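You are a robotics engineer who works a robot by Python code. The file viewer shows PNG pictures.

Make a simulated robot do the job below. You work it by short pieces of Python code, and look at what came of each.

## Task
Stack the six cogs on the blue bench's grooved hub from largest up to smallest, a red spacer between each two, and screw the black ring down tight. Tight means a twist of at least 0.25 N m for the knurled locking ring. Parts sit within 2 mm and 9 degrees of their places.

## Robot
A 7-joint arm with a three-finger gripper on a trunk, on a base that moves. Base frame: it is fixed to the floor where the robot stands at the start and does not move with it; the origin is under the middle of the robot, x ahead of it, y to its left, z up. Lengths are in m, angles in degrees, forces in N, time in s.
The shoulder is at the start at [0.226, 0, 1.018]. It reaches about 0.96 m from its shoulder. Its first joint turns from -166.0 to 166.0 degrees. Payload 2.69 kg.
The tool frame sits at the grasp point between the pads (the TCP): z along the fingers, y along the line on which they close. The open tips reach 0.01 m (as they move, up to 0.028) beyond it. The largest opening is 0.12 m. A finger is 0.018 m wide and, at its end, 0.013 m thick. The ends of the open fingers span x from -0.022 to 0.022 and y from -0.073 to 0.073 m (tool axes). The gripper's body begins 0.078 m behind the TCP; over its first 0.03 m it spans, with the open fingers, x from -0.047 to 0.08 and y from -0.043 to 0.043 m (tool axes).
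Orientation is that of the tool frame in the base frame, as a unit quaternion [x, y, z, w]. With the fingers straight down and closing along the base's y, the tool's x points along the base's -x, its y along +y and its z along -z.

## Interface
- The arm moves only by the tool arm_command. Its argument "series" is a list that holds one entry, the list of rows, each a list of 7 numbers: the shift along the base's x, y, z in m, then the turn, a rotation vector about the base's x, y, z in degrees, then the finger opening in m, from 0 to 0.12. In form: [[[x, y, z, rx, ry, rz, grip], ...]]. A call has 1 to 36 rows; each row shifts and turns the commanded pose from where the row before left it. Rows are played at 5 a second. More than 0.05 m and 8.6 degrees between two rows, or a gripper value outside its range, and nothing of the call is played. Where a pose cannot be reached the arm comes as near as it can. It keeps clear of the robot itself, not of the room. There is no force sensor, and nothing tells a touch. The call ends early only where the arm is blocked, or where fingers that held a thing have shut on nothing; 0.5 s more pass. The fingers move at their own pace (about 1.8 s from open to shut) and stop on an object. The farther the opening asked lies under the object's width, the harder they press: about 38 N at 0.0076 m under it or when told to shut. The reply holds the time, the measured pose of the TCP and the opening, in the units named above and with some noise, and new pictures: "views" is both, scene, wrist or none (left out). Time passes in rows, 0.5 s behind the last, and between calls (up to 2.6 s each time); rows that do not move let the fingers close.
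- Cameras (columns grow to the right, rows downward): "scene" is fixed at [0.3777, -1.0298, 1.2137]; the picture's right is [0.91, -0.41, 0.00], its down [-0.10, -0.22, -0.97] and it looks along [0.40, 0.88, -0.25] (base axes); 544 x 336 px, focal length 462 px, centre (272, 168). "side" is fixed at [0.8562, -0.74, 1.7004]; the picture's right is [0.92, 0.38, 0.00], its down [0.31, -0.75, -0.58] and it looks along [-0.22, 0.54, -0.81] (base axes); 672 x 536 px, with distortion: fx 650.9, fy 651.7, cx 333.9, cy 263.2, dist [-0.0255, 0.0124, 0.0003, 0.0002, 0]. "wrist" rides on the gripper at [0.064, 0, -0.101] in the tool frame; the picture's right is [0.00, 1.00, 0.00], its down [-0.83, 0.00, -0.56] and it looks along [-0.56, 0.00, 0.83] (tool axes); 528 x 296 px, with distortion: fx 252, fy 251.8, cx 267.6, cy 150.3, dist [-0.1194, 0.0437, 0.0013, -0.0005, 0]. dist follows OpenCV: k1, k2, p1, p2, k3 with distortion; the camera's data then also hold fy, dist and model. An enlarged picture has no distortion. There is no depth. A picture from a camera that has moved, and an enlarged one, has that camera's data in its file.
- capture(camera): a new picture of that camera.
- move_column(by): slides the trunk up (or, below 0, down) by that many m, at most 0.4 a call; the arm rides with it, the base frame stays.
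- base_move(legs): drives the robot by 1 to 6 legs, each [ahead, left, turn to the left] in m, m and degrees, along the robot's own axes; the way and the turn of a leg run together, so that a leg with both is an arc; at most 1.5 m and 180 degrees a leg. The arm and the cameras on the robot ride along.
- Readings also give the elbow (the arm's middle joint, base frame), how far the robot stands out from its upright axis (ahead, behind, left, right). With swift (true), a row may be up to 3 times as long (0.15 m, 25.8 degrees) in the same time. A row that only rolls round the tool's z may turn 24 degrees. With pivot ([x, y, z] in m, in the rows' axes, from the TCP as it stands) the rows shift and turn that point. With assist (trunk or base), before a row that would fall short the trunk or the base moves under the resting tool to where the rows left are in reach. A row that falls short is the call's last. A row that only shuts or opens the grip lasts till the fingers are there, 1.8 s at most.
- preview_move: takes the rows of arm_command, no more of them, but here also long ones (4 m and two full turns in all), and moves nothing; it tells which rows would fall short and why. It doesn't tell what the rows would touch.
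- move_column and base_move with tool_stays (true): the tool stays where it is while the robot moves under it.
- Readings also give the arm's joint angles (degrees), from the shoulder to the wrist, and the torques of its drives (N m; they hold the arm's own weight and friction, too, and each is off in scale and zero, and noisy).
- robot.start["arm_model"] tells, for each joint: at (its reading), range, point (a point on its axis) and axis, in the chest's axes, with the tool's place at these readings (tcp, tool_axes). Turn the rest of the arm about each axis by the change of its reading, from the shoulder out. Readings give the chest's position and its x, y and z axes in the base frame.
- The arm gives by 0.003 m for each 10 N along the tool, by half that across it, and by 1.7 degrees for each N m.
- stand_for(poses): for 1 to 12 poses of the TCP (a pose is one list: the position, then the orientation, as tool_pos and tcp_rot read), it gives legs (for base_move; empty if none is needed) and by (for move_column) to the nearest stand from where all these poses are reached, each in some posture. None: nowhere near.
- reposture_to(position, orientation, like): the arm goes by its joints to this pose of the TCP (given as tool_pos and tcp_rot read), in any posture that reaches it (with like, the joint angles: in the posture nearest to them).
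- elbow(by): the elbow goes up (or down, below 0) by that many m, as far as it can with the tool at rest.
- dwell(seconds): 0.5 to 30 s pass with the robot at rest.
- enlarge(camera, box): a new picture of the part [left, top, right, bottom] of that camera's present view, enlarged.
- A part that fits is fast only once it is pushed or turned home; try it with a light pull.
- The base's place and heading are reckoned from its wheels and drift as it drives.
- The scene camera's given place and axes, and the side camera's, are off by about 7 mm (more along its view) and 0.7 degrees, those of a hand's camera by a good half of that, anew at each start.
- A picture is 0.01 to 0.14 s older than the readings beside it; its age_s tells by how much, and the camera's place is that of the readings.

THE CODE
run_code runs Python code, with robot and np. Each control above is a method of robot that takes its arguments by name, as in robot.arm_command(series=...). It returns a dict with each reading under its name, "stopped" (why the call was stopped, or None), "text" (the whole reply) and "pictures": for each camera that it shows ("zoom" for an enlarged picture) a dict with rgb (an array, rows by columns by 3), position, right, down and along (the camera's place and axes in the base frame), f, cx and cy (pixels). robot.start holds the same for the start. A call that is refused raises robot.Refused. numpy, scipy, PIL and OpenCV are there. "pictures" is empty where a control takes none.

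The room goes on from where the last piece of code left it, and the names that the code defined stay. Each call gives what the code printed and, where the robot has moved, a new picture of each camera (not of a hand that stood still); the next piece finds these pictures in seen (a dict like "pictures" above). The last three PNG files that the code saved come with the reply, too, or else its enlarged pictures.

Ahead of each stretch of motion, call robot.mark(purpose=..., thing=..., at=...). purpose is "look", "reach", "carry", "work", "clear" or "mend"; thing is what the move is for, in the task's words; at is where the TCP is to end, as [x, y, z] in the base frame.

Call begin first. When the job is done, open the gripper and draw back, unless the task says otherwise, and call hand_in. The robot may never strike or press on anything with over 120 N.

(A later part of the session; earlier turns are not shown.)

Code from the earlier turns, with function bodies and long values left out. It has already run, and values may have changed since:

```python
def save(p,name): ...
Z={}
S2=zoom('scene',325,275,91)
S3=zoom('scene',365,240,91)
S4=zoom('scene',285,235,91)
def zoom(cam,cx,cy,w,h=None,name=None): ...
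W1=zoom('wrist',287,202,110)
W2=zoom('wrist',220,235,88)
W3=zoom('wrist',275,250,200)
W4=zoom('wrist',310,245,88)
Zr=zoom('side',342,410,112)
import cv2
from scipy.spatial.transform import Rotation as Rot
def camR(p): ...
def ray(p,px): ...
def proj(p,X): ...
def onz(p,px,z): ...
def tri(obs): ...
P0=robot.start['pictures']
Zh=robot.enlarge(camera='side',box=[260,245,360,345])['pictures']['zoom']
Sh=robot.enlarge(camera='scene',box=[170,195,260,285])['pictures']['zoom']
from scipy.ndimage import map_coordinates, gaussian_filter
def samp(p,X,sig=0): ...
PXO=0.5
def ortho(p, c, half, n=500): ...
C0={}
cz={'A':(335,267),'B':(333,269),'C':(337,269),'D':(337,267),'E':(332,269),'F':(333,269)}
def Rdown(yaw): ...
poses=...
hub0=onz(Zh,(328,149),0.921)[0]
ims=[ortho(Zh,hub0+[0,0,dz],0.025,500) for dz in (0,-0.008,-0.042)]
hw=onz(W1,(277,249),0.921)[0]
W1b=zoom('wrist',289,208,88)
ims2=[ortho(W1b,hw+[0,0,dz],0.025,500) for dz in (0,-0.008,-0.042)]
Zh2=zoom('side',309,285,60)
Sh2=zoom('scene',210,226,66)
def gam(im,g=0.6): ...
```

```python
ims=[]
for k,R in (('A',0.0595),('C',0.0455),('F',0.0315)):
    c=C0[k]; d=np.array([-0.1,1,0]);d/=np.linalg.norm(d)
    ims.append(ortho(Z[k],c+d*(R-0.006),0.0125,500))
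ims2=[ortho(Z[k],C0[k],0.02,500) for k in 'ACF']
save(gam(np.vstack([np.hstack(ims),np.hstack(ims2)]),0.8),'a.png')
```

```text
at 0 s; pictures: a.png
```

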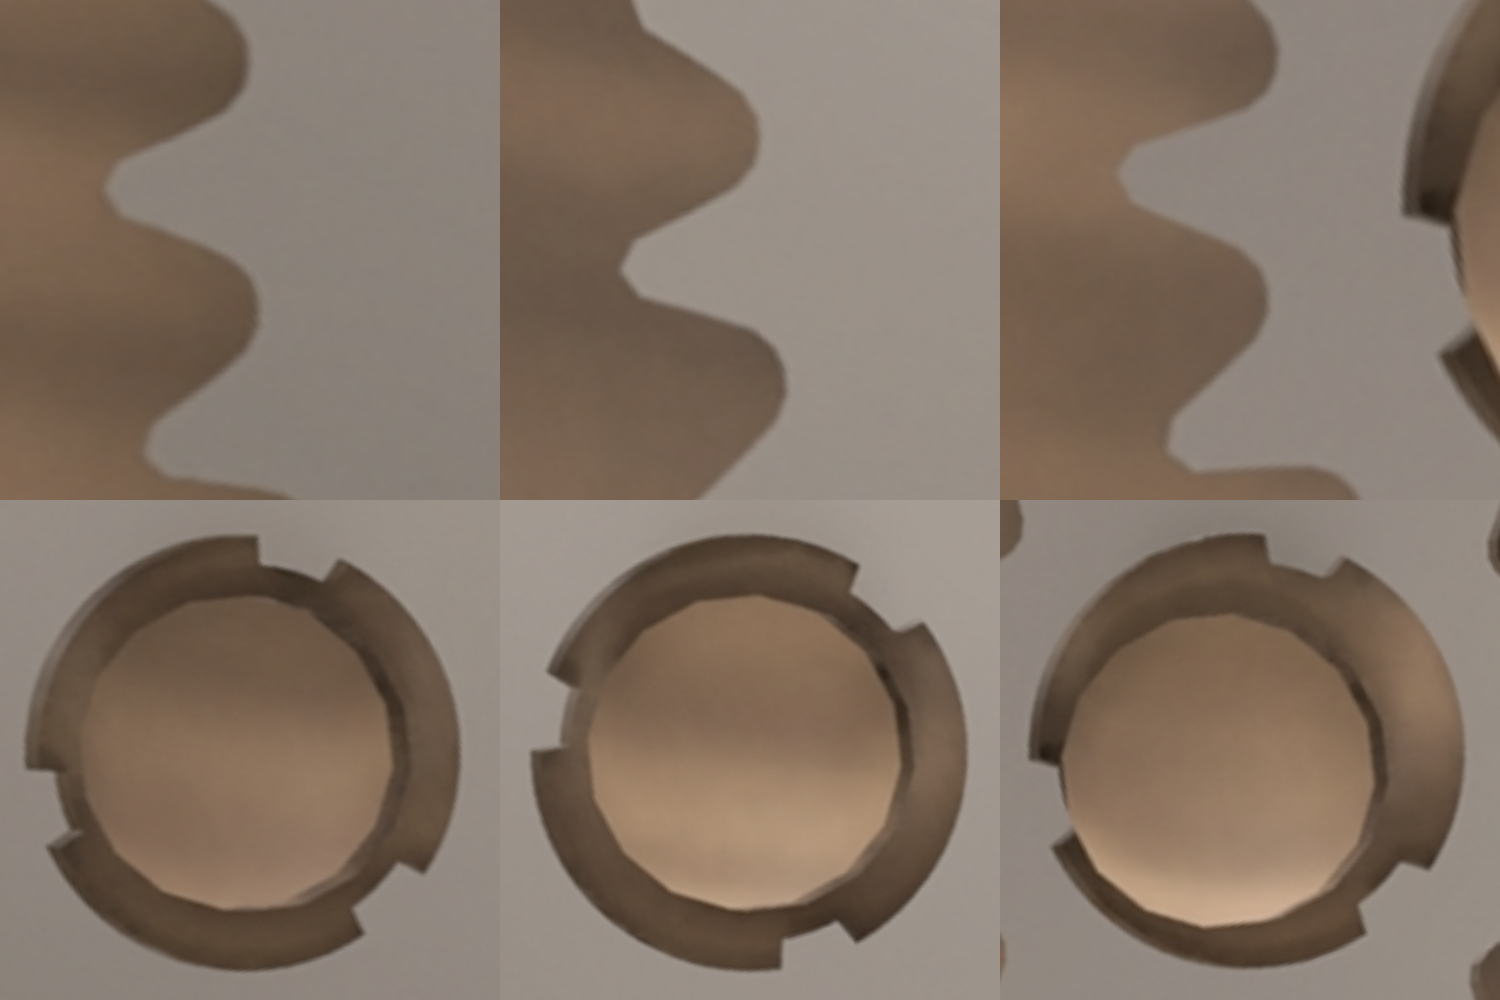

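```python
lib=r'''
import numpy as np, cv2, copy
from scipy.spatial.transform import Rotation as Rot
from scipy.ndimage import map_coordinates, gaussian_filter
NT={'A':28,'B':24,'C':21,'D':18,'E':16,'F':14}
D2R=np.pi/180
def rv(v): return cv2.Rodrigues(np.array(v,float)*D2R)[0]
def g6(Q,n): return np.array([Q.get(n+'.'+str(i),0.) for i in range(6)])
class View:
    # lengths in Q are mm, angles degrees
    def __init__(s,p,cam,tag=None):
        s.p=p; s.cam=cam; s.tag=tag; s.R0=camR(p); s.o0=np.array(p['position'],float)*1000
        s.im=gaussian_filter(p['rgb'].astype(np.float32),(0.7,0.7,0)); s.H,s.W=s.im.shape[:2]
    def pose(s,Q):
        e=g6(Q,s.cam); R=s.R0@rv(e[3:]); o=s.o0+s.R0@e[:3]
        if s.cam=='wrist':
            n=g6(Q,s.tag); c=s.o0+s.R0[:,2]*120; N=rv(n[3:]); R=N@R; o=c+N@(o-c)+n[:3]
        return R,o
    def pic(s,Q):
        R,o=s.pose(Q); p=dict(s.p); p.update(position=o/1000,right=R[:,0],down=R[:,1],along=R[:,2]); return p
    def pr(s,Q,X):
        R,o=s.pose(Q); c=(X-o)@R; return c[:,:2]/c[:,2:]*s.p['f']+[s.p['cx'],s.p['cy']]
def opose(Q,o):
    k=o.split('@')[0]
    z=Q[o+'.z'] if o+'.z' in Q else Q['cog.z'] if k in NT else Q['sp.z']
    return rv([Q.get(o+'.tx',0),Q.get(o+'.ty',0),0]),np.array([Q[o+'.x'],Q[o+'.y'],z])
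def circ(r,z,a,sg=1):
    c,s=np.cos(a*D2R),np.sin(a*D2R); O=0*c
    return np.c_[r*c,r*s,O+z],np.c_[-s,c,O],sg*np.c_[c,s,O]
def cat(L): return [np.vstack(x) for x in zip(*L)]
A360=np.arange(0,360,4.)
def feat(Q,o,f,cam=None):
    k=o.split('@')[0]; R,t=opose(Q,o)
    if f in('teeth','teethb'):
        N=NT[k]; u=np.array([0,Q['t.u1'],Q['t.u2'],Q['t.u3'],.5]); d=np.array([0,Q['t.d1'],Q['t.d2'],Q['t.d3'],Q['t.d4']])
        u=np.r_[u,1-u[3:0:-1]]; d=np.r_[d,d[3:0:-1]]
        a=((np.arange(N)[:,None]+u).ravel()*360/N+Q[o+'.a']+Q[k+'.ph'])*D2R; r=np.tile(Q[k+'.R']-d,N)
        V=np.c_[r*np.cos(a),r*np.sin(a),0*a-(Q['cog.t'] if f=='teethb' else 0)]; E=np.roll(V,-1,0)-V
        si=np.array([0,1,1,1,2,3,4,5,6,6,6,7]); fr=np.array([.5,.25,.5,.75,.5,.5,.5,.5,.25,.5,.75,.5])
        I=(np.arange(N)[:,None]*8+si).ravel(); X=V[I]+E[I]*np.tile(fr,N)[:,None]; T=E[I]/np.linalg.norm(E[I],axis=1,keepdims=True); Nn=np.c_[T[:,1],-T[:,0],T[:,2]]
    elif f=='bore':
        L=[]; w=Q['tab.w']
        for j in range(3):
            a0=Q[o+'.a']+120*j
            L.append(circ(Q['bore.r'],0,a0+np.linspace(15,105,31),-1)); L.append(circ(Q['tab.r'],0,a0+np.linspace(-7,7,5),-1))
            for sg in(1,-1):
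                X,T,Nn=circ(np.linspace(15.7,16.8,4),0,np.zeros(4)+a0+sg*w); L.append((X,Nn,sg*T))
        X,T,Nn=cat(L)
    elif f=='so': X,T,Nn=circ(Q['sp.ro'],0,A360)
    elif f=='sob': X,T,Nn=circ(Q['sp.ro'],-Q['sp.t'],A360)
    elif f=='si': X,T,Nn=circ(Q['sp.ri'],0,A360,-1)
    elif f=='sib': X,T,Nn=circ(Q['sp.ri'],-Q['sp.t'],A360,-1)
    elif f=='ri': X,T,Nn=circ(Q['ring.ri'],0,A360,-1)
    elif f=='ro': X,T,Nn=circ(Q['ring.ro'],0,A360)
    elif f=='rob': X,T,Nn=circ(Q['ring.ro'],-Q['ring.t'],A360)
    elif f=='rec': X,T,Nn=circ(Q['h.rrec'],0,A360,-1)
    elif f=='top': X,T,Nn=circ(Q['h.rtop'],-Q['h.ztop'],A360)
    elif f=='col': X,T,Nn=circ(Q['h.rcol'],-Q['h.zcol'],A360)
    elif f=='jun': X,T,Nn=circ(Q['h.r'],-Q['h.zcol'],(Q['hub.a']+np.arange(3)[:,None]*120+np.linspace(20,100,21)).ravel())
    elif f=='fl': X,T,Nn=circ(Q['h.rfl'],-Q['h.zfl'],A360)
    elif f=='flb': X,T,Nn=circ(Q['h.rfl'],-Q['h.zflb'],A360)
    elif f=='sil':
        v=cam[:2]-t[:2]; az=np.arctan2(v[1],v[0])/D2R; da=np.arccos(min(1,Q['h.r']/np.linalg.norm(v)))/D2R; L=[]
        for sg in(1,-1):
            X,T,Nn=circ(Q['h.r'],-np.linspace(10,37,20),np.zeros(20)+az+sg*da); L.append((X,0*T+[0,0,1],Nn))
        X,T,Nn=cat(L)
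    elif f=='grv':
        L=[]
        for j in range(3):
            for sg in(1,-1):
                X,T,Nn=circ(Q['h.r']-0.15,-np.linspace(10,37,14),np.zeros(14)+Q['hub.a']+120*j+sg*Q['h.gw']); L.append((X,0*T+[0,0,1],Nn))
        X,T,Nn=cat(L)
    return X@R.T+t,T@R.T,Nn@R.T
def hubocc(Q,X,o):
    c=np.array([Q['hub.x'],Q['hub.y']]); zt=Q['hub.z']; bad=np.zeros(len(X),bool); d=o-X
    for z in np.arange(0,46,1.5):
        r=Q['h.rtop'] if z<7 else Q['h.r'] if z<Q['h.zcol'] else Q['h.rcol']
        s=(zt-z-X[:,2])/d[:,2]; P=X[:,:2]+d[:,:2]*s[:,None]
        bad|=(zt-z-X[:,2]>2.5)&(np.linalg.norm(P-c,axis=1)<r+0.6)
    return bad
def visible(Q,v,o,f):
    R,c=v.pose(Q); X,T,N=feat(Q,o,f,c); h=c-X; h[:,2]=0; h/=np.linalg.norm(h,axis=1,keepdims=True); fc=(h*N).sum(1)
    if f in('teeth','bore','so','si','top','fl','col','ro'): m=fc<0.02
    elif f in('sob','sib','flb','teethb','rob'): m=fc>0.05
    elif f in('jun','grv'): m=fc>0.45
    elif f=='sil':
        a=(np.arctan2(N[:,1],N[:,0])/D2R-Q['hub.a']+60)%120-60; m=abs(a)>17
    else: m=fc<2
    if f not in('sil','grv','jun'): m&=~hubocc(Q,X,c)
    m&=((X-c)@R[:,2])>20
    return X,T,N,m
def measure(Q,v,o,f,rng,thr=2.0,keep=None):
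    X,T,N,m=visible(Q,v,o,f)
    if keep is not None: m&=keep(X)
    uv=v.pr(Q,X); t=v.pr(Q,X+0.05*T)-uv; t/=np.linalg.norm(t,axis=1,keepdims=True)+1e-12; n=np.c_[t[:,1],-t[:,0]]
    n*=np.sign(((v.pr(Q,X+0.05*N)-uv)*n).sum(1))[:,None]
    sc=v.p['f']/np.linalg.norm(X.mean(0)-v.pose(Q)[1]); rp=max(2.5,rng*sc)
    m&=(uv[:,0]>rp+3)&(uv[:,0]<v.W-rp-3)&(uv[:,1]>rp+3)&(uv[:,1]<v.H-rp-3)
    I=np.where(m)[0]
    if len(I)<4: return None
    s=np.arange(-rp-2,rp+2.01,0.5); prof=0
    for dt in(-1,0,1):
        P=uv[I,None]+n[I,None]*s[None,:,None]+dt*t[I,None]
        prof=prof+np.stack([map_coordinates(v.im[...,c],[P[...,1]-.5,P[...,0]-.5],order=1,mode='nearest') for c in range(3)],-1)/3
    if f in('so','sob','si','sib'):
        red=(prof[...,0]-prof[...,1])/(prof[...,0]+prof[...,1]+10); g=np.maximum(-np.gradient(red,0.5,axis=1)*100,0)
        g=np.sqrt(g*np.linalg.norm(np.gradient(prof,0.5,axis=1),axis=-1))*(red.max(1,keepdims=True)>0.33)
    else: g=np.linalg.norm(np.gradient(prof,0.5,axis=1),axis=-1)
    w=g*np.exp(-0.5*(s/rp)**2); w[:,:3]=0; w[:,-3:]=0; j=w.argmax(1).clip(1,len(s)-2); ii=np.arange(len(I))
    a,b,c=g[ii,j-1],g[ii,j],g[ii,j+1]; ok=(b>=a)&(b>=c)&(b>thr); ds=s[j]+0.25*(a-c)/np.minimum(a-2*b+c,-1e-6)
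    if ok.sum()<4: return None
    I=I[ok]; return dict(v=v,o=o,f=f,I=I,uv=uv[I]+n[I]*ds[ok,None],n=n[I],sig=np.hypot(0.4,0.04*sc),sc=sc)
def resid(Q,e):
    v=e['v']
    X=feat(Q,e['o'],e['f'],v.pose(Q)[1] if e['f']=='sil' else None)[0][e['I']]
    return ((v.pr(Q,X)-e['uv'])*e['n']).sum(1)/e['sig']
class Spy(dict):
    def __getitem__(s,k): s.used.add(k); return dict.__getitem__(s,k)
    def get(s,k,d=None): s.used.add(k); return dict.get(s,k,d)
def solve(Q,E,free,prior,it=4,cs=1.5,extra=None):
    for k in free: Q.setdefault(k,0.)
    ix={k:i for i,k in enumerate(free)}; n=len(free)
    for _ in range(it):
        H=np.eye(n)*1e-3; g=np.zeros(n)
        for e in E+(extra or []):
            fn=e if callable(e) else (lambda q:resid(q,e))
            S=Spy(Q); S.used=set(); r=fn(S); ks=[k for k in S.used if k in ix]
            if not ks: continue
            J=np.zeros((len(r),len(ks)))
            for a,k in enumerate(ks):
                x=Q[k]; Q[k]=x+1e-4; J[:,a]=(fn(Q)-r)/1e-4; Q[k]=x
            w=np.ones(len(r)) if callable(e) else 1/(1+(r/cs)**2)**1.5*min(1,25/len(r)); I=[ix[k] for k in ks]
            H[np.ix_(I,I)]+=J.T@(J*w[:,None]); g[I]+=J.T@(w*r)
        for k,(m,s) in prior.items():
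            if k in ix: H[ix[k],ix[k]]+=1/s**2; g[ix[k]]+=(Q[k]-m)/s**2
        d=-np.linalg.solve(H,g)
        for k in free: Q[k]+=d[ix[k]]
    return dict(zip(free,np.sqrt(np.diag(np.linalg.inv(H)))))
def feats(o):
    k=o.split('@')[0]
    return ['teeth','bore'] if k in NT else ['rec','top','col','jun','fl','flb','sil','grv'] if k=='hub' else ['ri','ro','rob'] if k=='ring' else ['so','sob','si','sib']
def meas_all(Q,items,rng):
    E=[]
    for it in items:
        v,o=it[:2]
        for f in (it[2] if len(it)>2 and it[2] else feats(o)):
            e=measure(Q,v,o,f,rng,keep=it[3] if len(it)>3 else None)
            if e: E.append(e)
    return E
def fit(Q,items,free,prior,rngs=(2,1,0.5),old=[],extra=None):
    for rng in rngs:
        E=meas_all(Q,items,rng)
        if rng>0.7: solve(Q,E+old,free,prior,2,cs=rng*6,extra=extra)
        sd=solve(Q,E+old,free,prior,3,cs=max(1.5,rng*2.5),extra=extra)
    return E,sd
def report(Q,E):
    G={}
    for e in E: G.setdefault((e['v'].tag or e['v'].cam,e['o']),[]).append(resid(Q,e)*e['sig']/e['sc'])
    print('; '.join('%s/%s n%d %.3f'%(*k,len(np.concatenate(r)),np.median(abs(np.concatenate(r)))) for k,r in G.items()))
def draw(Q,v,objs,E=None,up=2,g=0.75):
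    im=cv2.resize((255*(v.p['rgb']/255.)**g).astype(np.uint8),None,fx=up,fy=up,interpolation=cv2.INTER_CUBIC)
    for o in objs:
        for f in feats(o):
            X,T,N,m=visible(Q,v,o,f)
            for u in v.pr(Q,X[m]):
                if abs(u).max()<3000: cv2.circle(im,(int((u[0]*up-.5)*16),int((u[1]*up-.5)*16)),16,(0,255,0),-1,cv2.LINE_AA,4)
    return im
def tile(ims,nc=2):
    h=max(i.shape[0] for i in ims); w=max(i.shape[1] for i in ims)
    ims=[np.pad(i,((0,h-i.shape[0]),(0,w-i.shape[1]),(0,0))) for i in ims]
    while len(ims)%nc: ims.append(0*ims[0])
    return np.vstack([np.hstack(ims[i:i+nc]) for i in range(0,len(ims),nc)])
def n6(n): return [n+'.'+str(i) for i in range(6)]
'''
exec(lib)
Q={}; PR={}
for c,(a,b) in {'side':(7,.7),'scene':(7,.7),'wrist':(4,.4)}.items():
    for i in range(6): PR[f'{c}.{i}']=(0,(a*1.6 if i==2 else a) if i<3 else b)
V=lambda p,c:View(p,c,'w0' if c=='wrist' else None)
pts={'hub':[(Zh,(328,149)),(Sh,(256,60)),(W1,(277,253))],
'F':[(Z['F'],(1001-672,257)),(S2,(929-544,94)),(W2,(772-528,249))],
'D':[(Z['D'],(1008-672,265)),(S4,(937-544,507-336)),(W4,(593-528,484-296))],
'B':[(Z['B'],(1005-672,266)),(S4,(854-544,379-336)),(W4,(890-528,526-296))],
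'A':[(Z['A'],(334,262)),(S3,(239,447-336)),(W3,(236,537-296))],
'ring':[(Zr,(273,378)),(S2,(720-544,203)),(W2,(688-528,97))],
's1':[(Zr,(397,148)),(S2,(629-544,107)),(W2,(862-528,109))]}
ex=[];fr=n6('side')+n6('scene')+n6('wrist')
for k,ob in pts.items():
    X=tri(ob)[0]*1000
    for i in range(3): Q[f'p{k}.{i}']=X[i]; fr.append(f'p{k}.{i}')
    for (p,px),c in zip(ob,('side','scene','wrist')):
        ex.append(lambda q,v=V(p,c),px=px,k=k:(v.pr(q,np.array([[q[f'p{k}.{i}'] for i in range(3)]]))[0]-px)/1.5)
ex.append(lambda q:np.array([q['pF.2']-q['pD.2'],q['pB.2']-q['pD.2'],q['pA.2']-q['pD.2']])/0.1)
solve(Q,[],fr,PR,5,extra=ex)
for c in('side','scene','wrist'): print(c,g6(Q,c).round(2))
for k in pts: print(k,g6(Q,'p'+k)[:3].round(1))
print(np.concatenate([e(Q) for e in ex]).round(1))
```

```text
side [-0.42 -0.79 -1.13  0.27 -0.2  -0.04]
scene [-0.22  3.06  1.45 -0.15  0.09  0.42]
wrist [-0.03  0.64 -1.21 -0.12 -0.   -0.04]
hub [ 607.5 -248.6  923.2]
F [ 800.6 -401.5  846.7]
D [ 797.7 -265.   846.8]
B [ 828.7 -141.1  846.7]
A [ 911.2 -289.8  846.8]
ring [ 717.7 -424.3  840.5]
s1 [ 722.7 -360.1  840.5]
[-0.   0.1  0.1 -0.2  0.1 -0.1 -0.1 -0.1  0.2 -0.6 -0.3 -0.3  0.2 -0.1
  0.5 -0.1  0.  -1.4 -0.2 -0.2 -0.1  0.2 -0.2  1.   0.1  0.3 -0.4  0.2
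  0.6  0.2  0.1 -0.3 -0.4  1.  -0.2  1.2 -0.2  0.3  0.2 -0.5  0.3 -0.5
 -0.1 -0.1  0.1]
at 0 s; pictures: none, as the robot has not moved
```

```python
def look(cam,X,w,tag=None,full=None):
    """enlarged view round a point (mm)"""
    if full is None: full=P0[cam] if cam!='wrist' else robot.capture(camera='wrist')['pictures']['wrist']
    u=proj(View(full,cam,tag or 'none').pic(Q),np.array(X)/1000.)[0]
    return View(zoom(cam,u[0],u[1],w),cam,tag)
def pos(o): return opose(Q,o)[1]
Q.update({'cog.z':845.,'cog.t':2.,'sp.z':840.5,'sp.t':3.2,'sp.ro':21.,'sp.ri':17.5,'bore.r':17.4,'tab.r':15.1,'tab.w':11.,
't.u1':.11,'t.u2':.3,'t.u3':.4,'t.d1':.9,'t.d2':5.6,'t.d3':6.65,'t.d4':7.,
'hub.x':607.5,'hub.y':-248.6,'hub.z':923.2,'hub.a':31.,'h.rrec':8.8,'h.rtop':14.6,'h.ztop':1.,'h.r':16.9,'h.rcol':21.3,'h.zcol':40.,'h.rfl':29.7,'h.zfl':47.,'h.zflb':50.,'h.gw':14.,
'ring.x':717.7,'ring.y':-424.3,'ring.z':840.5,'ring.ri':15.2,'ring.ro':21.8,'ring.t':10.})
for k in NT:
    p=View(Z[k],'side').pic(Q); c=onz(p,cz[k],0.845)[0]
    Q[k+'.R']={'A':59.6,'B':51.6,'C':45.6,'D':39.6,'E':35.5,'F':31.5}[k]
    a=np.arange(0,360,.5)
    def ringv(r):
        s=samp(p,c+np.c_[np.cos(a*D2R),np.sin(a*D2R),0*a]*r/1000); return s[:,2]/(s[:,0]+1e-3)*(s[:,0]>0)+0.8*(s[:,0]==0)
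    ta=np.angle((ringv(16.2)*np.exp(3j*a*D2R)).sum())/D2R/3
    ph=np.angle((ringv(Q[k+'.R']-3.5)*np.exp(1j*NT[k]*(a-ta)*D2R)).sum())/D2R/NT[k]
    Q[k+'.x'],Q[k+'.y']=c[:2]*1000; Q[k+'.a']=ta; Q[k+'.ph']=ph; print(k,ta,ph)
ps=View(P0['side'],'side').pic(Q)
for i,px in enumerate([(352,389),(363,349),(383,316),(402,287),(415,258)]):
    c=onz(ps,px,0.8405)[0]*1000; Q[f's{i+1}.x'],Q[f's{i+1}.y']=c[:2]
SP=['s1','s2','s3','s4','s5']; OBJ=list(NT)+SP+['ring','hub']
IT0=[]
for o in OBJ:
    c=pos(o)-([0,0,25] if o=='hub' else 0)
    IT0+=[(look('side',c,112),o),(look('scene',c,91),o)]
    if o!='s3': IT0+=[(look('wrist',c,110 if o=='hub' else 88,'w0',P0['wrist']),o)]
save(tile([draw(Q,v,[o],up=1) for v,o in IT0 if o in('hub','A','s2')],3),'a.png')
```

```text
A -15.89783982310818 5.185333246350463
B 35.34648742717378 -3.338446031236302
C -42.5273147102396 1.5143502586926831
D 5.0093145806443236 0.9658315138929845
E 55.88081902971327 -10.323197617894879
F -16.536815624632556 1.419431220641665
at 0 s; pictures: none, as the robot has not moved
```

```python
import os
print(os.getcwd(), len(os.listdir('.')), os.path.getmtime('a.png'))
SH=[k for k in Q if k.split('.')[0] in('cog','sp','bore','tab','t','h')]+['ring.ri','ring.ro','ring.t']+[k+s for k in NT for s in('.R','.ph')]
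PO=[k+s for k in NT for s in('.x','.y','.a')]+[k+s for k in SP for s in('.x','.y')]+['ring.x','ring.y','ring.z','hub.x','hub.y','hub.z','hub.a']
CAM=n6('side')+n6('scene')+n6('wrist')
for k in SH: PR[k]=(Q[k],0.02 if k.startswith('t.u') else 2.)
import time;t=time.time()
E0,sd=fit(Q,[i for i in IT0 if i[0].cam=='side' and i[1]!='hub'],[k for k in PO if k[-1]!='z' and k[0]!='h']+[k+'.ph' for k in NT],PR,(2,1))
E0,sd=fit(Q,IT0,CAM+PO+SH,PR,(1.5,1,0.5,0.4))
print(time.time()-t)
report(Q,E0)
print({k:round(Q[k],2) for k in CAM+PO+SH})
save(tile([draw(Q,v,[o],up=1) for v,o in IT0 if o in('hub','A','s2')],3),'fit.png')
```

```text
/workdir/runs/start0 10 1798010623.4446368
5.87836217880249
side/A n233 0.014; scene/A n237 0.037; w0/A n228 0.052; side/B n212 0.021; scene/B n201 0.031; w0/B n205 0.041; side/C n191 0.012; scene/C n153 0.033; w0/C n198 0.041; side/D n166 0.014; scene/D n177 0.025; w0/D n168 0.031; side/E n158 0.016; scene/E n145 0.039; w0/E n162 0.025; side/F n140 0.015; scene/F n147 0.019; w0/F n140 0.028; side/s1 n146 0.085; scene/s1 n144 0.125; w0/s1 n145 0.072; side/s2 n140 0.088; scene/s2 n148 0.070; w0/s2 n145 0.125; side/s3 n144 0.051; scene/s3 n145 0.071; side/s4 n142 0.062; scene/s4 n146 0.058; w0/s4 n154 0.072; side/s5 n138 0.059; scene/s5 n154 0.068; w0/s5 n145 0.081; side/ring n135 0.050; scene/ring n167 0.053; w0/ring n146 0.066; side/hub n273 0.041; scene/hub n277 0.045; w0/hub n274 0.040
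{'side.0': np.float64(4.19), 'side.1': np.float64(1.93), 'side.2': np.float64(-0.24), 'side.3': np.float64(0.36), 'side.4': np.float64(-0.45), 'side.5': np.float64(0.1), 'scene.0': np.float64(-1.44), 'scene.1': np.float64(2.04), 'scene.2': np.float64(0.92), 'scene.3': np.float64(-0.25), 'scene.4': np.float64(0.2), 'scene.5': np.float64(0.35), 'wrist.0': np.float64(-0.18), 'wrist.1': np.float64(-1.61), 'wrist.2': np.float64(1.47), 'wrist.3': np.float64(-0.36), 'wrist.4': np.float64(-0.09), 'wrist.5': np.float64(-0.02), 'A.x': np.float64(911.52), 'A.y': np.float64(-291.22), 'A.a': np.float64(-14.83), 'B.x': np.float64(829.13), 'B.y': np.float64(-143.14), 'B.a': np.float64(31.99), 'C.x': np.float64(905.48), 'C.y': np.float64(-416.48), 'C.a': np.float64(-40.99), 'D.x': np.float64(798.07), 'D.y': np.float64(-266.16), 'D.a': np.float64(6.18), 'E.x': np.float64(934.4), 'E.y': np.float64(-147.42), 'E.a': np.float64(53.0), 'F.x': np.float64(802.59), 'F.y': np.float64(-404.2), 'F.a': np.float64(-15.8), 's1.x': np.float64(722.88), 's1.y': np.float64(-360.91), 's2.x': np.float64(713.62), 's2.y': np.float64(-294.54), 's3.x': np.float64(720.82), 's3.y': np.float64(-229.08), 's4.x': np.float64(731.37), 's4.y': np.float64(-166.63), 's5.x': np.float64(732.41), 's5.y': np.float64(-103.26), 'ring.x': np.float64(718.15), 'ring.y': np.float64(-425.15), 'ring.z': np.float64(840.28), 'hub.x': np.float64(608.37), 'hub.y': np.float64(-249.39), 'hub.z': np.float64(922.85), 'hub.a': np.float64(24.61), 'cog.z': np.float64(845.31), 'cog.t': np.float64(2.0), 'sp.z': np.float64(840.79), 'sp.t': np.float64(3.55), 'sp.ro': np.float64(21.1), 'sp.ri': np.float64(17.47), 'bore.r': np.float64(17.46), 'tab.r': np.float64(15.15), 'tab.w': np.float64(9.91), 't.u1': np.float64(0.11), 't.u2': np.float64(0.29), 't.u3':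 np.float64(0.4), 't.d1': np.float64(1.07), 't.d2': np.float64(6.1), 't.d3': np.float64(7.12), 't.d4': np.float64(7.3), 'h.rrec': np.float64(8.94), 'h.rtop': np.float64(14.63), 'h.ztop': np.float64(0.75), 'h.r': np.float64(17.25), 'h.rcol': np.float64(21.37), 'h.zcol': np.float64(39.18), 'h.rfl': np.float64(30.03), 'h.zfl': np.float64(46.59), 'h.zflb': np.float64(49.61), 'h.gw': np.float64(15.36), 'ring.ri': np.float64(15.06), 'ring.ro': np.float64(21.43), 'ring.t': np.float64(11.07), 'A.R': np.float64(60.21), 'A.ph': np.float64(4.06), 'B.R': np.float64(52.14), 'B.ph': np.float64(-0.03), 'C.R': np.float64(46.1), 'C.ph': np.float64(-0.07), 'D.R': np.float64(40.06), 'D.ph': np.float64(-0.23), 'E.R': np.float64(36.04), 'E.ph': np.float64(-7.54), 'F.R': np.float64(32.0), 'F.ph': np.float64(0.62)}
at 0 s; pictures: none, as the robot has not moved
```

View /workdir/runs/start0/fit.png

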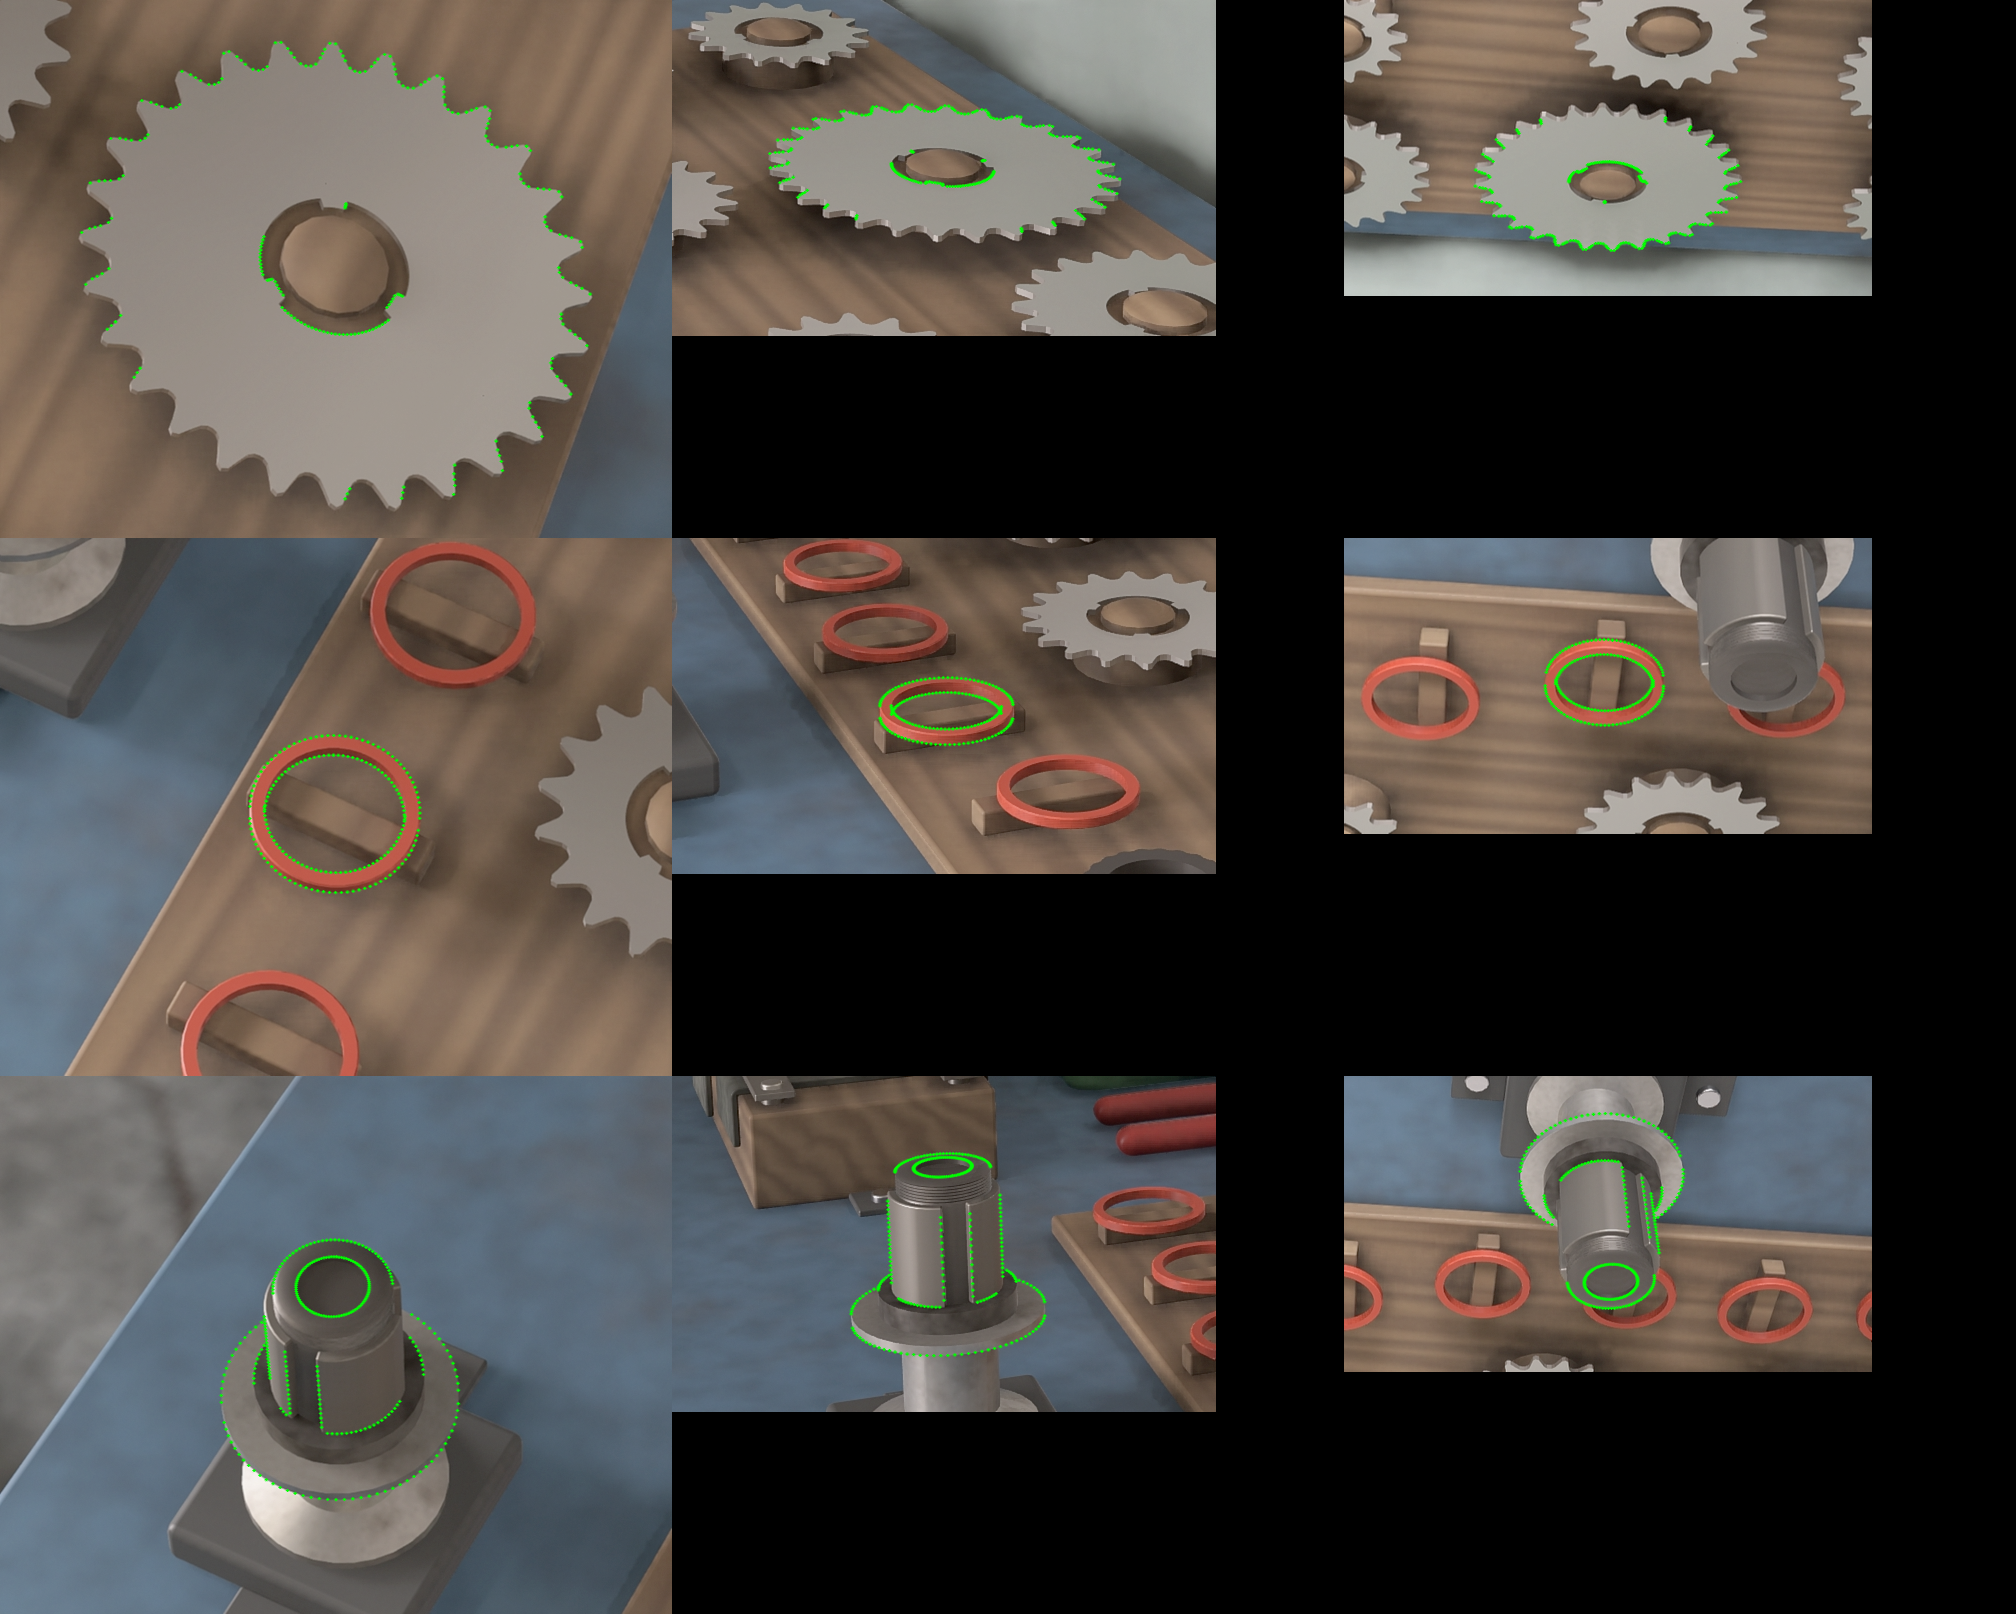

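```python
Q.update({'A.a':Q['A.a']+Q['A.ph']-30/7,'A.ph':30/7})
for k,ph in (('B',0),('C',0),('D',0),('E',-7.5),('F',0)):
    Q[k+'.a']+=Q[k+'.ph']-ph; Q[k+'.ph']=ph
SH=[k for k in SH if not k.endswith('.ph')]
T0=np.array([357.6,-286.9,1082.])
f1=T0+[0,-62,-2]; f2=T0+[0,62,-2]
FV=[look('side',f1,60),look('side',f2,60),look('scene',f1,50),look('wrist',f1,130,'w0',P0['wrist']),look('wrist',f2,200,'w0',P0['wrist'])]
def drawpts(v,L,up=1,g=0.75,im=None):
    if im is None: im=draw(Q,v,[],up=up,g=g)
    for X in L:
        u=v.pr(Q,np.array(X,float))*up-.5
        cv2.polylines(im,[(u*16).astype(np.int32)],False,(0,255,0),1,cv2.LINE_AA,4)
    return im
L=[[T0+[a,y,10],T0+[a,y,-10],T0+[b,y,-10],T0+[b,y,10]] for a,b,y in((-9,9,-60),(-22,-4,60),(4,22,60))]
save(tile([drawpts(v,L) for v in FV[:2]]),'a.png')
save(tile([drawpts(v,L,2) for v in FV[3:]],1),'b.png')
save(drawpts(FV[2],L,2),'c.png')
```

```text
at 0 s; pictures: a.png, b.png, c.png
```

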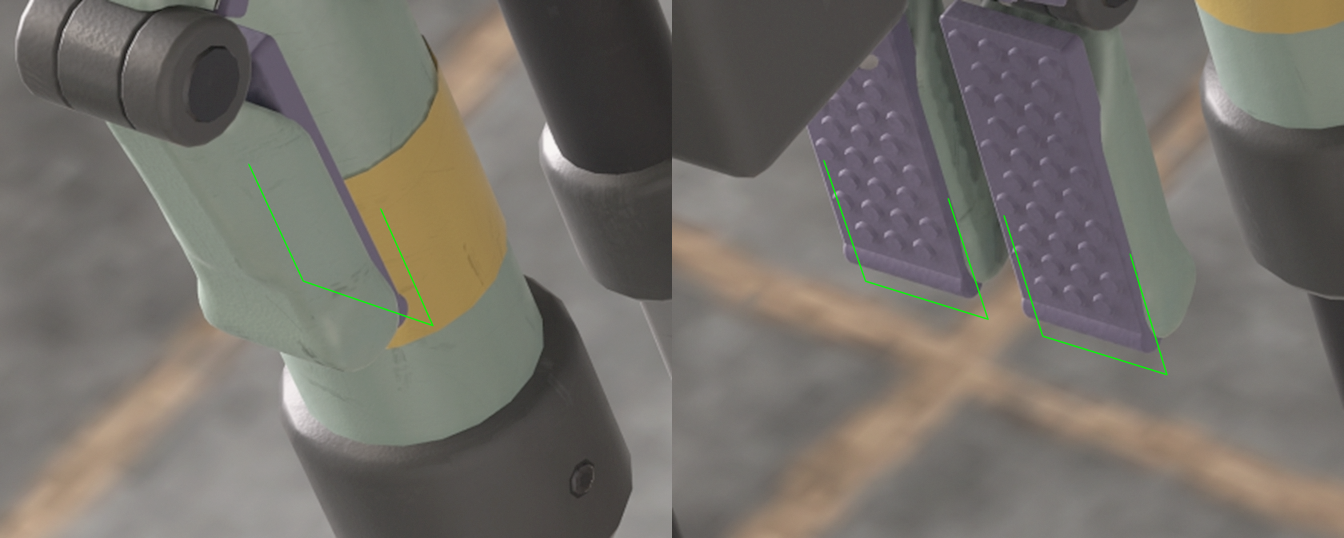

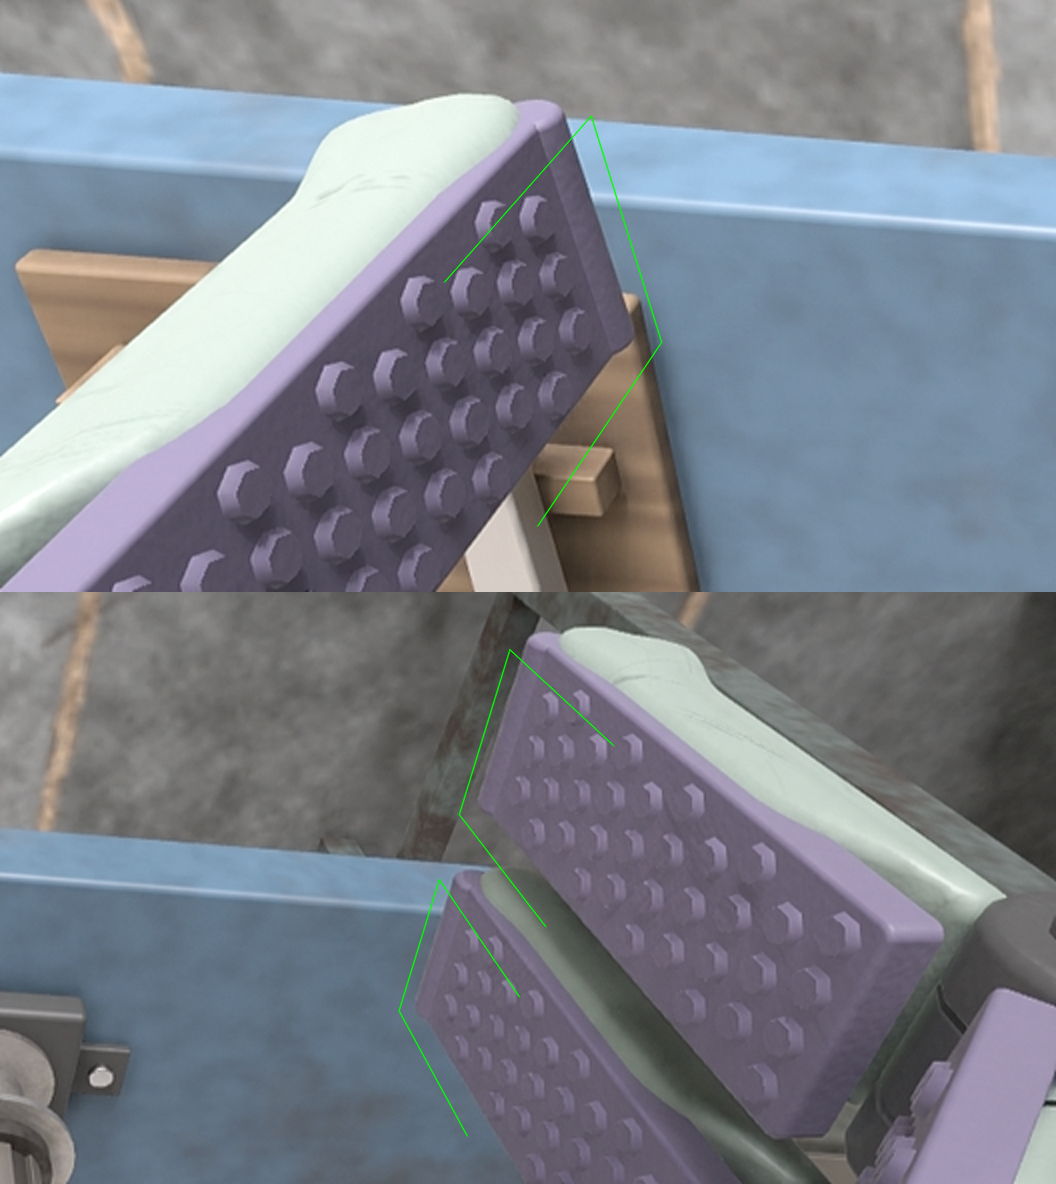

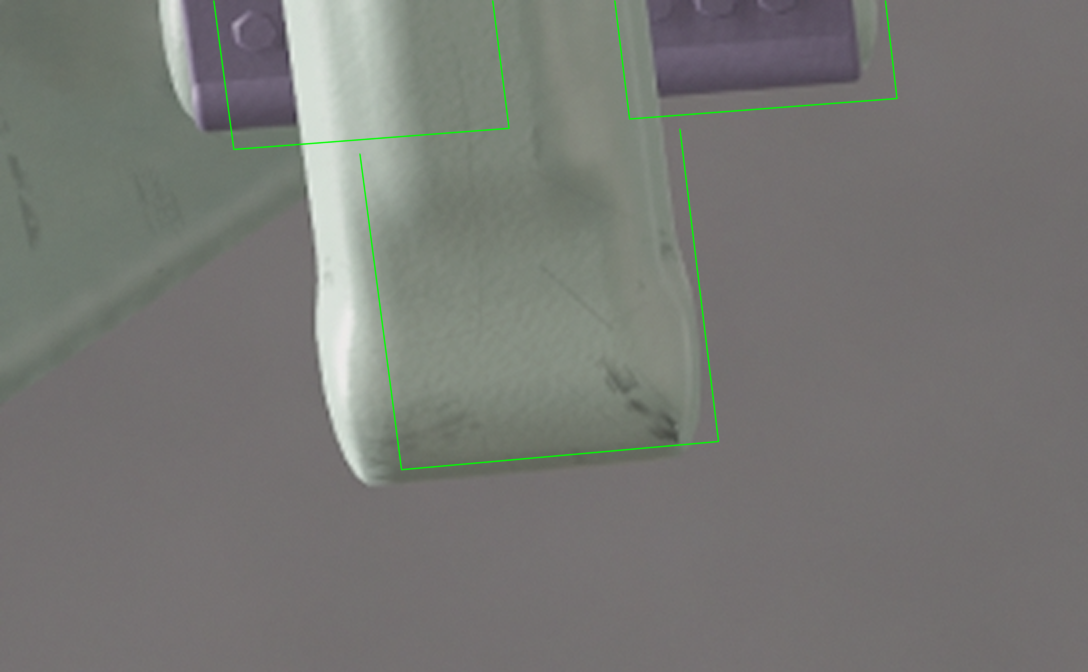

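```python
robot.mark(purpose='reach',thing='largest cog',at=[0.468,-0.417,1.082])
r=robot.base_move(legs=[[0.11,-0.13,0]]); print(r['text']); R1=r
```

```text
clock: 1.9
tool_pos: [0.4657, -0.4218, 1.0811]
tcp_rot: [0.002, 1.0, 0.0, 0.0]
gripper_width: 0.1197
joint angles: [-9.0, 120.8, 55.0, 117.4, 45.9, 101.7, 57.0]
joint torques: [-0.68, 11.01, -6.85, -5.33, 0.02, 0.01, 0.01]
elbow: [0.634, -0.116, 1.2192]
trunk travel left (down, up): [-0.595, 0.018]
robot x, y, heading: [0.1073, -0.1388, -0.1]
stands out: [0.605, 0.306, 0.306, 0.369]
chest position: [0.2347, -0.1349, 1.019]
chest axes: [[1.0, -0.0026, -0.0003], [0.0026, 1.0, 0.0002], [0.0003, -0.0002, 1.0]]
at 2 s; pictures: scene, wrist, side
```

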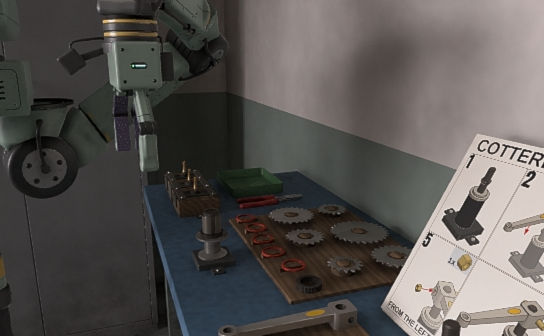

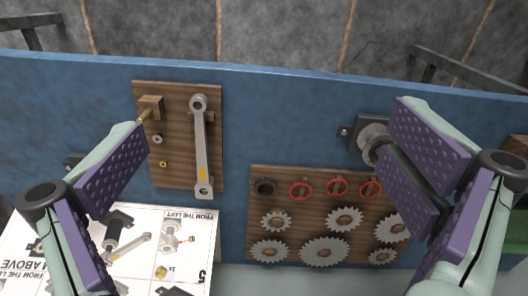

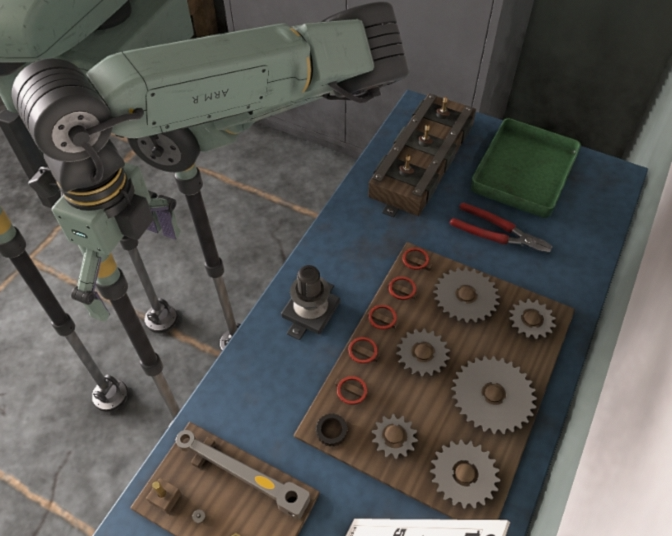

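```python
def mount(r,p):
    R=Rot.from_quat(r['tcp_rot']).as_matrix()
    return (R.T@(p['position']-np.array(r['tool_pos']))*1000).round(2), Rot.from_matrix(R.T@camR(p)).as_euler('xyz',degrees=True).round(2)
print(mount(robot.start,P0['wrist'])); print(mount(R1,seen['wrist']))
pw=robot.capture(camera='wrist')['pictures']['wrist']; print(mount(R1,pw))
for i in range(6): PR[f'w1.{i}']=(0,0.8 if i<3 else 0.2); PR[f'w0.{i}']=(0,[5,5,.8,.2,.2,.6][i])
IT1=[(look('wrist',pos(o),100,'w1',pw),o) for o in ['A','C','D','E','F','s1','s2','ring']]
E1,sd=fit(Q,IT1,n6('w1'),{},(5,4,3,2,1,.5)); report(Q,E1); print(g6(Q,'w1').round(2))
save(tile([draw(Q,v,[o],up=1) for v,o in IT1[:6]],2),'a.png')
d=(pos('A')+[0,0,60])/1000-np.array(R1['tool_pos'])
print(robot.preview_move(series=[[[*map(float,d),0,0,-23.6,0.12],[0,0,-0.055,0,0,0,0.12],[0,0,0.1,0,0,0,0.12],[-0.303,0.042,0,0,0,40,0.12],[0,0,-0.06,0,0,0,0.12],[0.297,-0.167,-0.03,0,0,0,0.12]]]))
```

```text
(array([  66.2 ,    1.43, -101.  ]), array([-3.374e+01,  2.000e-02,  8.988e+01]))
(array([  65.4 ,    0.74, -100.1 ]), array([-3.370e+01,  5.000e-02,  8.967e+01]))
(array([  65.4 ,    0.74, -100.1 ]), array([-3.370e+01,  5.000e-02,  8.967e+01]))
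w1/A n241 0.029; w1/C n192 0.024; w1/D n175 0.025; w1/E n164 0.040; w1/F n149 0.032; w1/s1 n148 0.058; w1/s2 n150 0.088; w1/ring n153 0.047
[ 0.48 -0.45  1.8  -0.01 -0.01 -0.04]
{'stopped': None, 'text': 'every row is in reach', 'every row is in reach': '', 'pictures': {}}
at 2 s; pictures: scene, wrist, side, a.png
```

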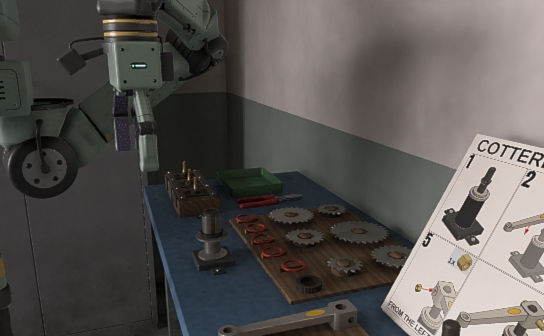

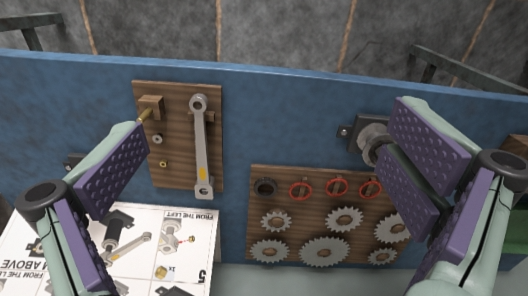

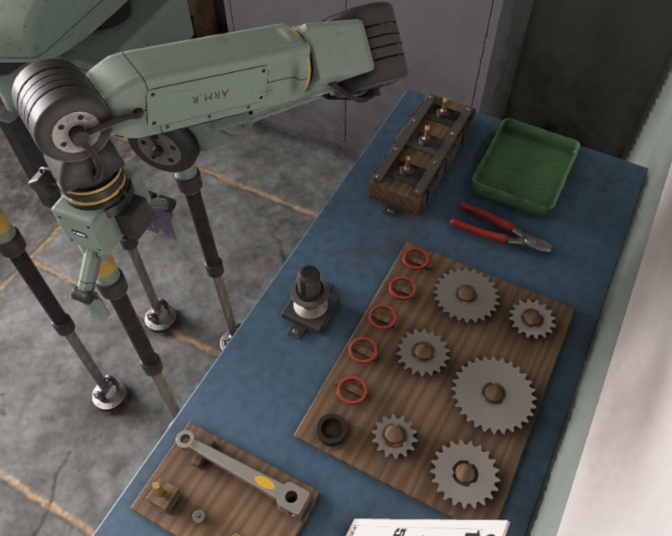

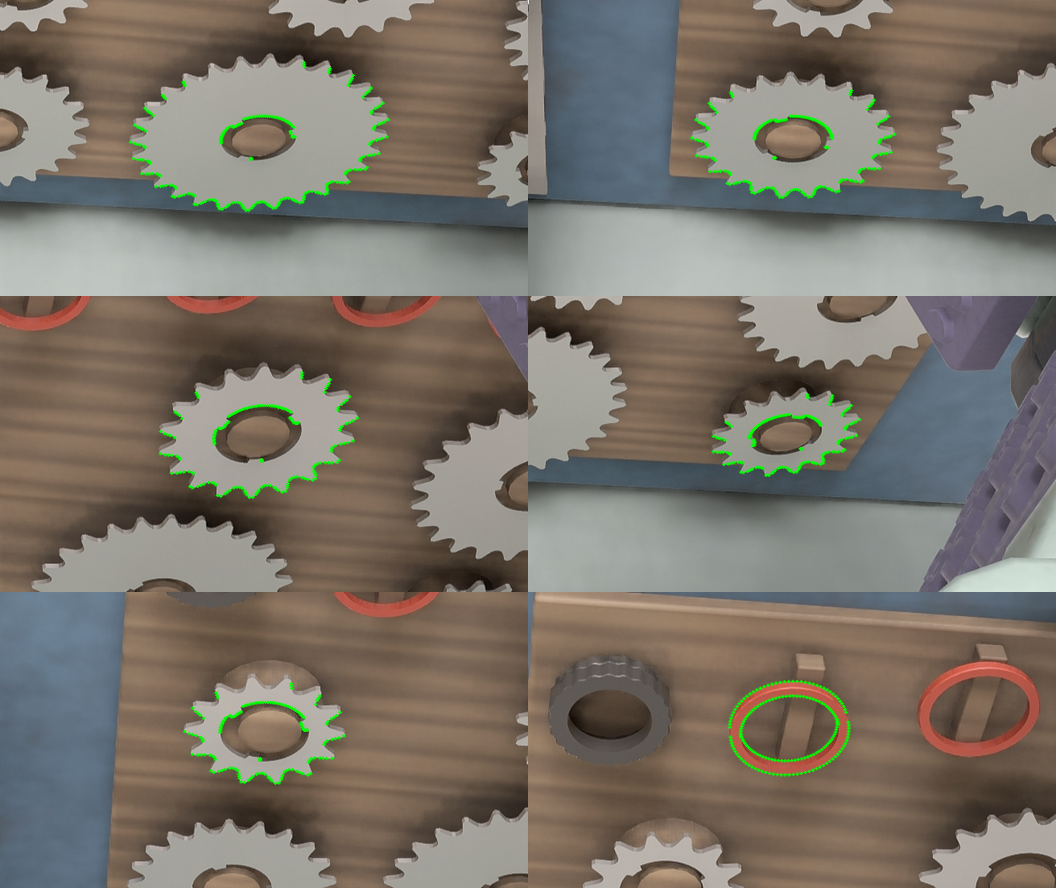

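```python
TP={}; RD={}
MR=Rot.from_euler('xyz',[-33.72,0,90],degrees=True).as_matrix(); MT=np.array([64.,0,-101.])
def tool(Q,tag):
    n=g6(Q,tag); R,p=TP[tag]; return rv(n[3:])@R,p+n[:3]
def _pose(s,Q):
    e=g6(Q,s.cam)
    if s.cam=='wrist':
        R,p=tool(Q,s.tag); return R@rv(e[3:])@MR, p+R@(MT+e[:3])
    return s.R0@rv(e[3:]), s.o0+s.R0@e[:3]
View.pose=_pose
def newtag(tag,r):
    RD[tag]={k:v for k,v in r.items() if k!='pictures'}; TP[tag]=(Rot.from_quat(r['tcp_rot']).as_matrix(),np.array(r['tool_pos'])*1000)
    for i in range(6): PR[f'{tag}.{i}']=(0,0.5 if i<3 else 0.15); Q[f'{tag}.{i}']=0.
newtag('w0',robot.start); newtag('w1',R1)
for i in (0,1): PR[f'w0.{i}']=(0,2)
for i,x in enumerate([1,0,1,0,0,0]): Q[f'wrist.{i}']=x
E0=[e for e in E0]
sd=solve(Q,E0+E1,n6('wrist')+n6('w0')+n6('w1'),PR,5,cs=50)
E01,sd=fit(Q,IT0+IT1,CAM+PO+SH+n6('w0')+n6('w1'),PR,(.8,.4))
def show(ks): print(', '.join('%s %.2f'%(k,Q[k]) for k in ks))
show(CAM+n6('w0')+n6('w1')+PO)
def tw(tag,X):
    R,p=tool(Q,tag); return np.array(X,float)@R.T+p
FV=[look('wrist',tw('w1',[0,-60,2]),110,'w1',pw),look('wrist',tw('w1',[13,60,2]),120,'w1',pw),look('wrist',tw('w1',[-13,60,2]),110,'w1',pw),look('scene',tw('w1',[0,60,-3]),45),look('side',tw('w1',[0,60,-3]),50)]
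save(tile([draw(Q,v,[],up=2) for v in FV[:2]],1),'a.png')
save(tile([draw(Q,v,[],up=2) for v in FV[2:4]],1),'b.png')
save(draw(Q,FV[4],[],up=2),'c.png')
```

```text
side.0 3.23, side.1 2.97, side.2 1.33, side.3 0.35, side.4 -0.39, side.5 0.17, scene.0 -1.95, scene.1 2.65, scene.2 2.06, scene.3 -0.25, scene.4 0.29, scene.5 0.37, wrist.0 0.68, wrist.1 -0.06, wrist.2 2.40, wrist.3 0.05, wrist.4 -0.34, wrist.5 -0.08, w0.0 -0.71, w0.1 0.63, w0.2 -0.41, w0.3 -0.01, w0.4 -0.04, w0.5 -0.08, w1.0 0.03, w1.1 -0.04, w1.2 0.39, w1.3 0.01, w1.4 -0.01, w1.5 0.09, A.x 911.38, A.y -292.66, A.a -15.13, B.x 829.39, B.y -144.78, B.a 31.87, C.x 905.15, C.y -417.62, C.a -41.14, D.x 798.22, D.y -267.49, D.a 5.86, E.x 934.42, E.y -149.19, E.a 52.87, F.x 802.51, F.y -405.21, F.a -15.28, s1.x 723.04, s1.y -361.91, s2.x 713.92, s2.y -295.67, s3.x 721.20, s3.y -230.38, s4.x 731.82, s4.y -168.08, s5.x 732.97, s5.y -104.86, ring.x 718.23, ring.y -425.99, ring.z 840.28, hub.x 608.96, hub.y -250.48, hub.z 922.69, hub.a 24.53
at 2 s; pictures: a.png, b.png, c.png
```

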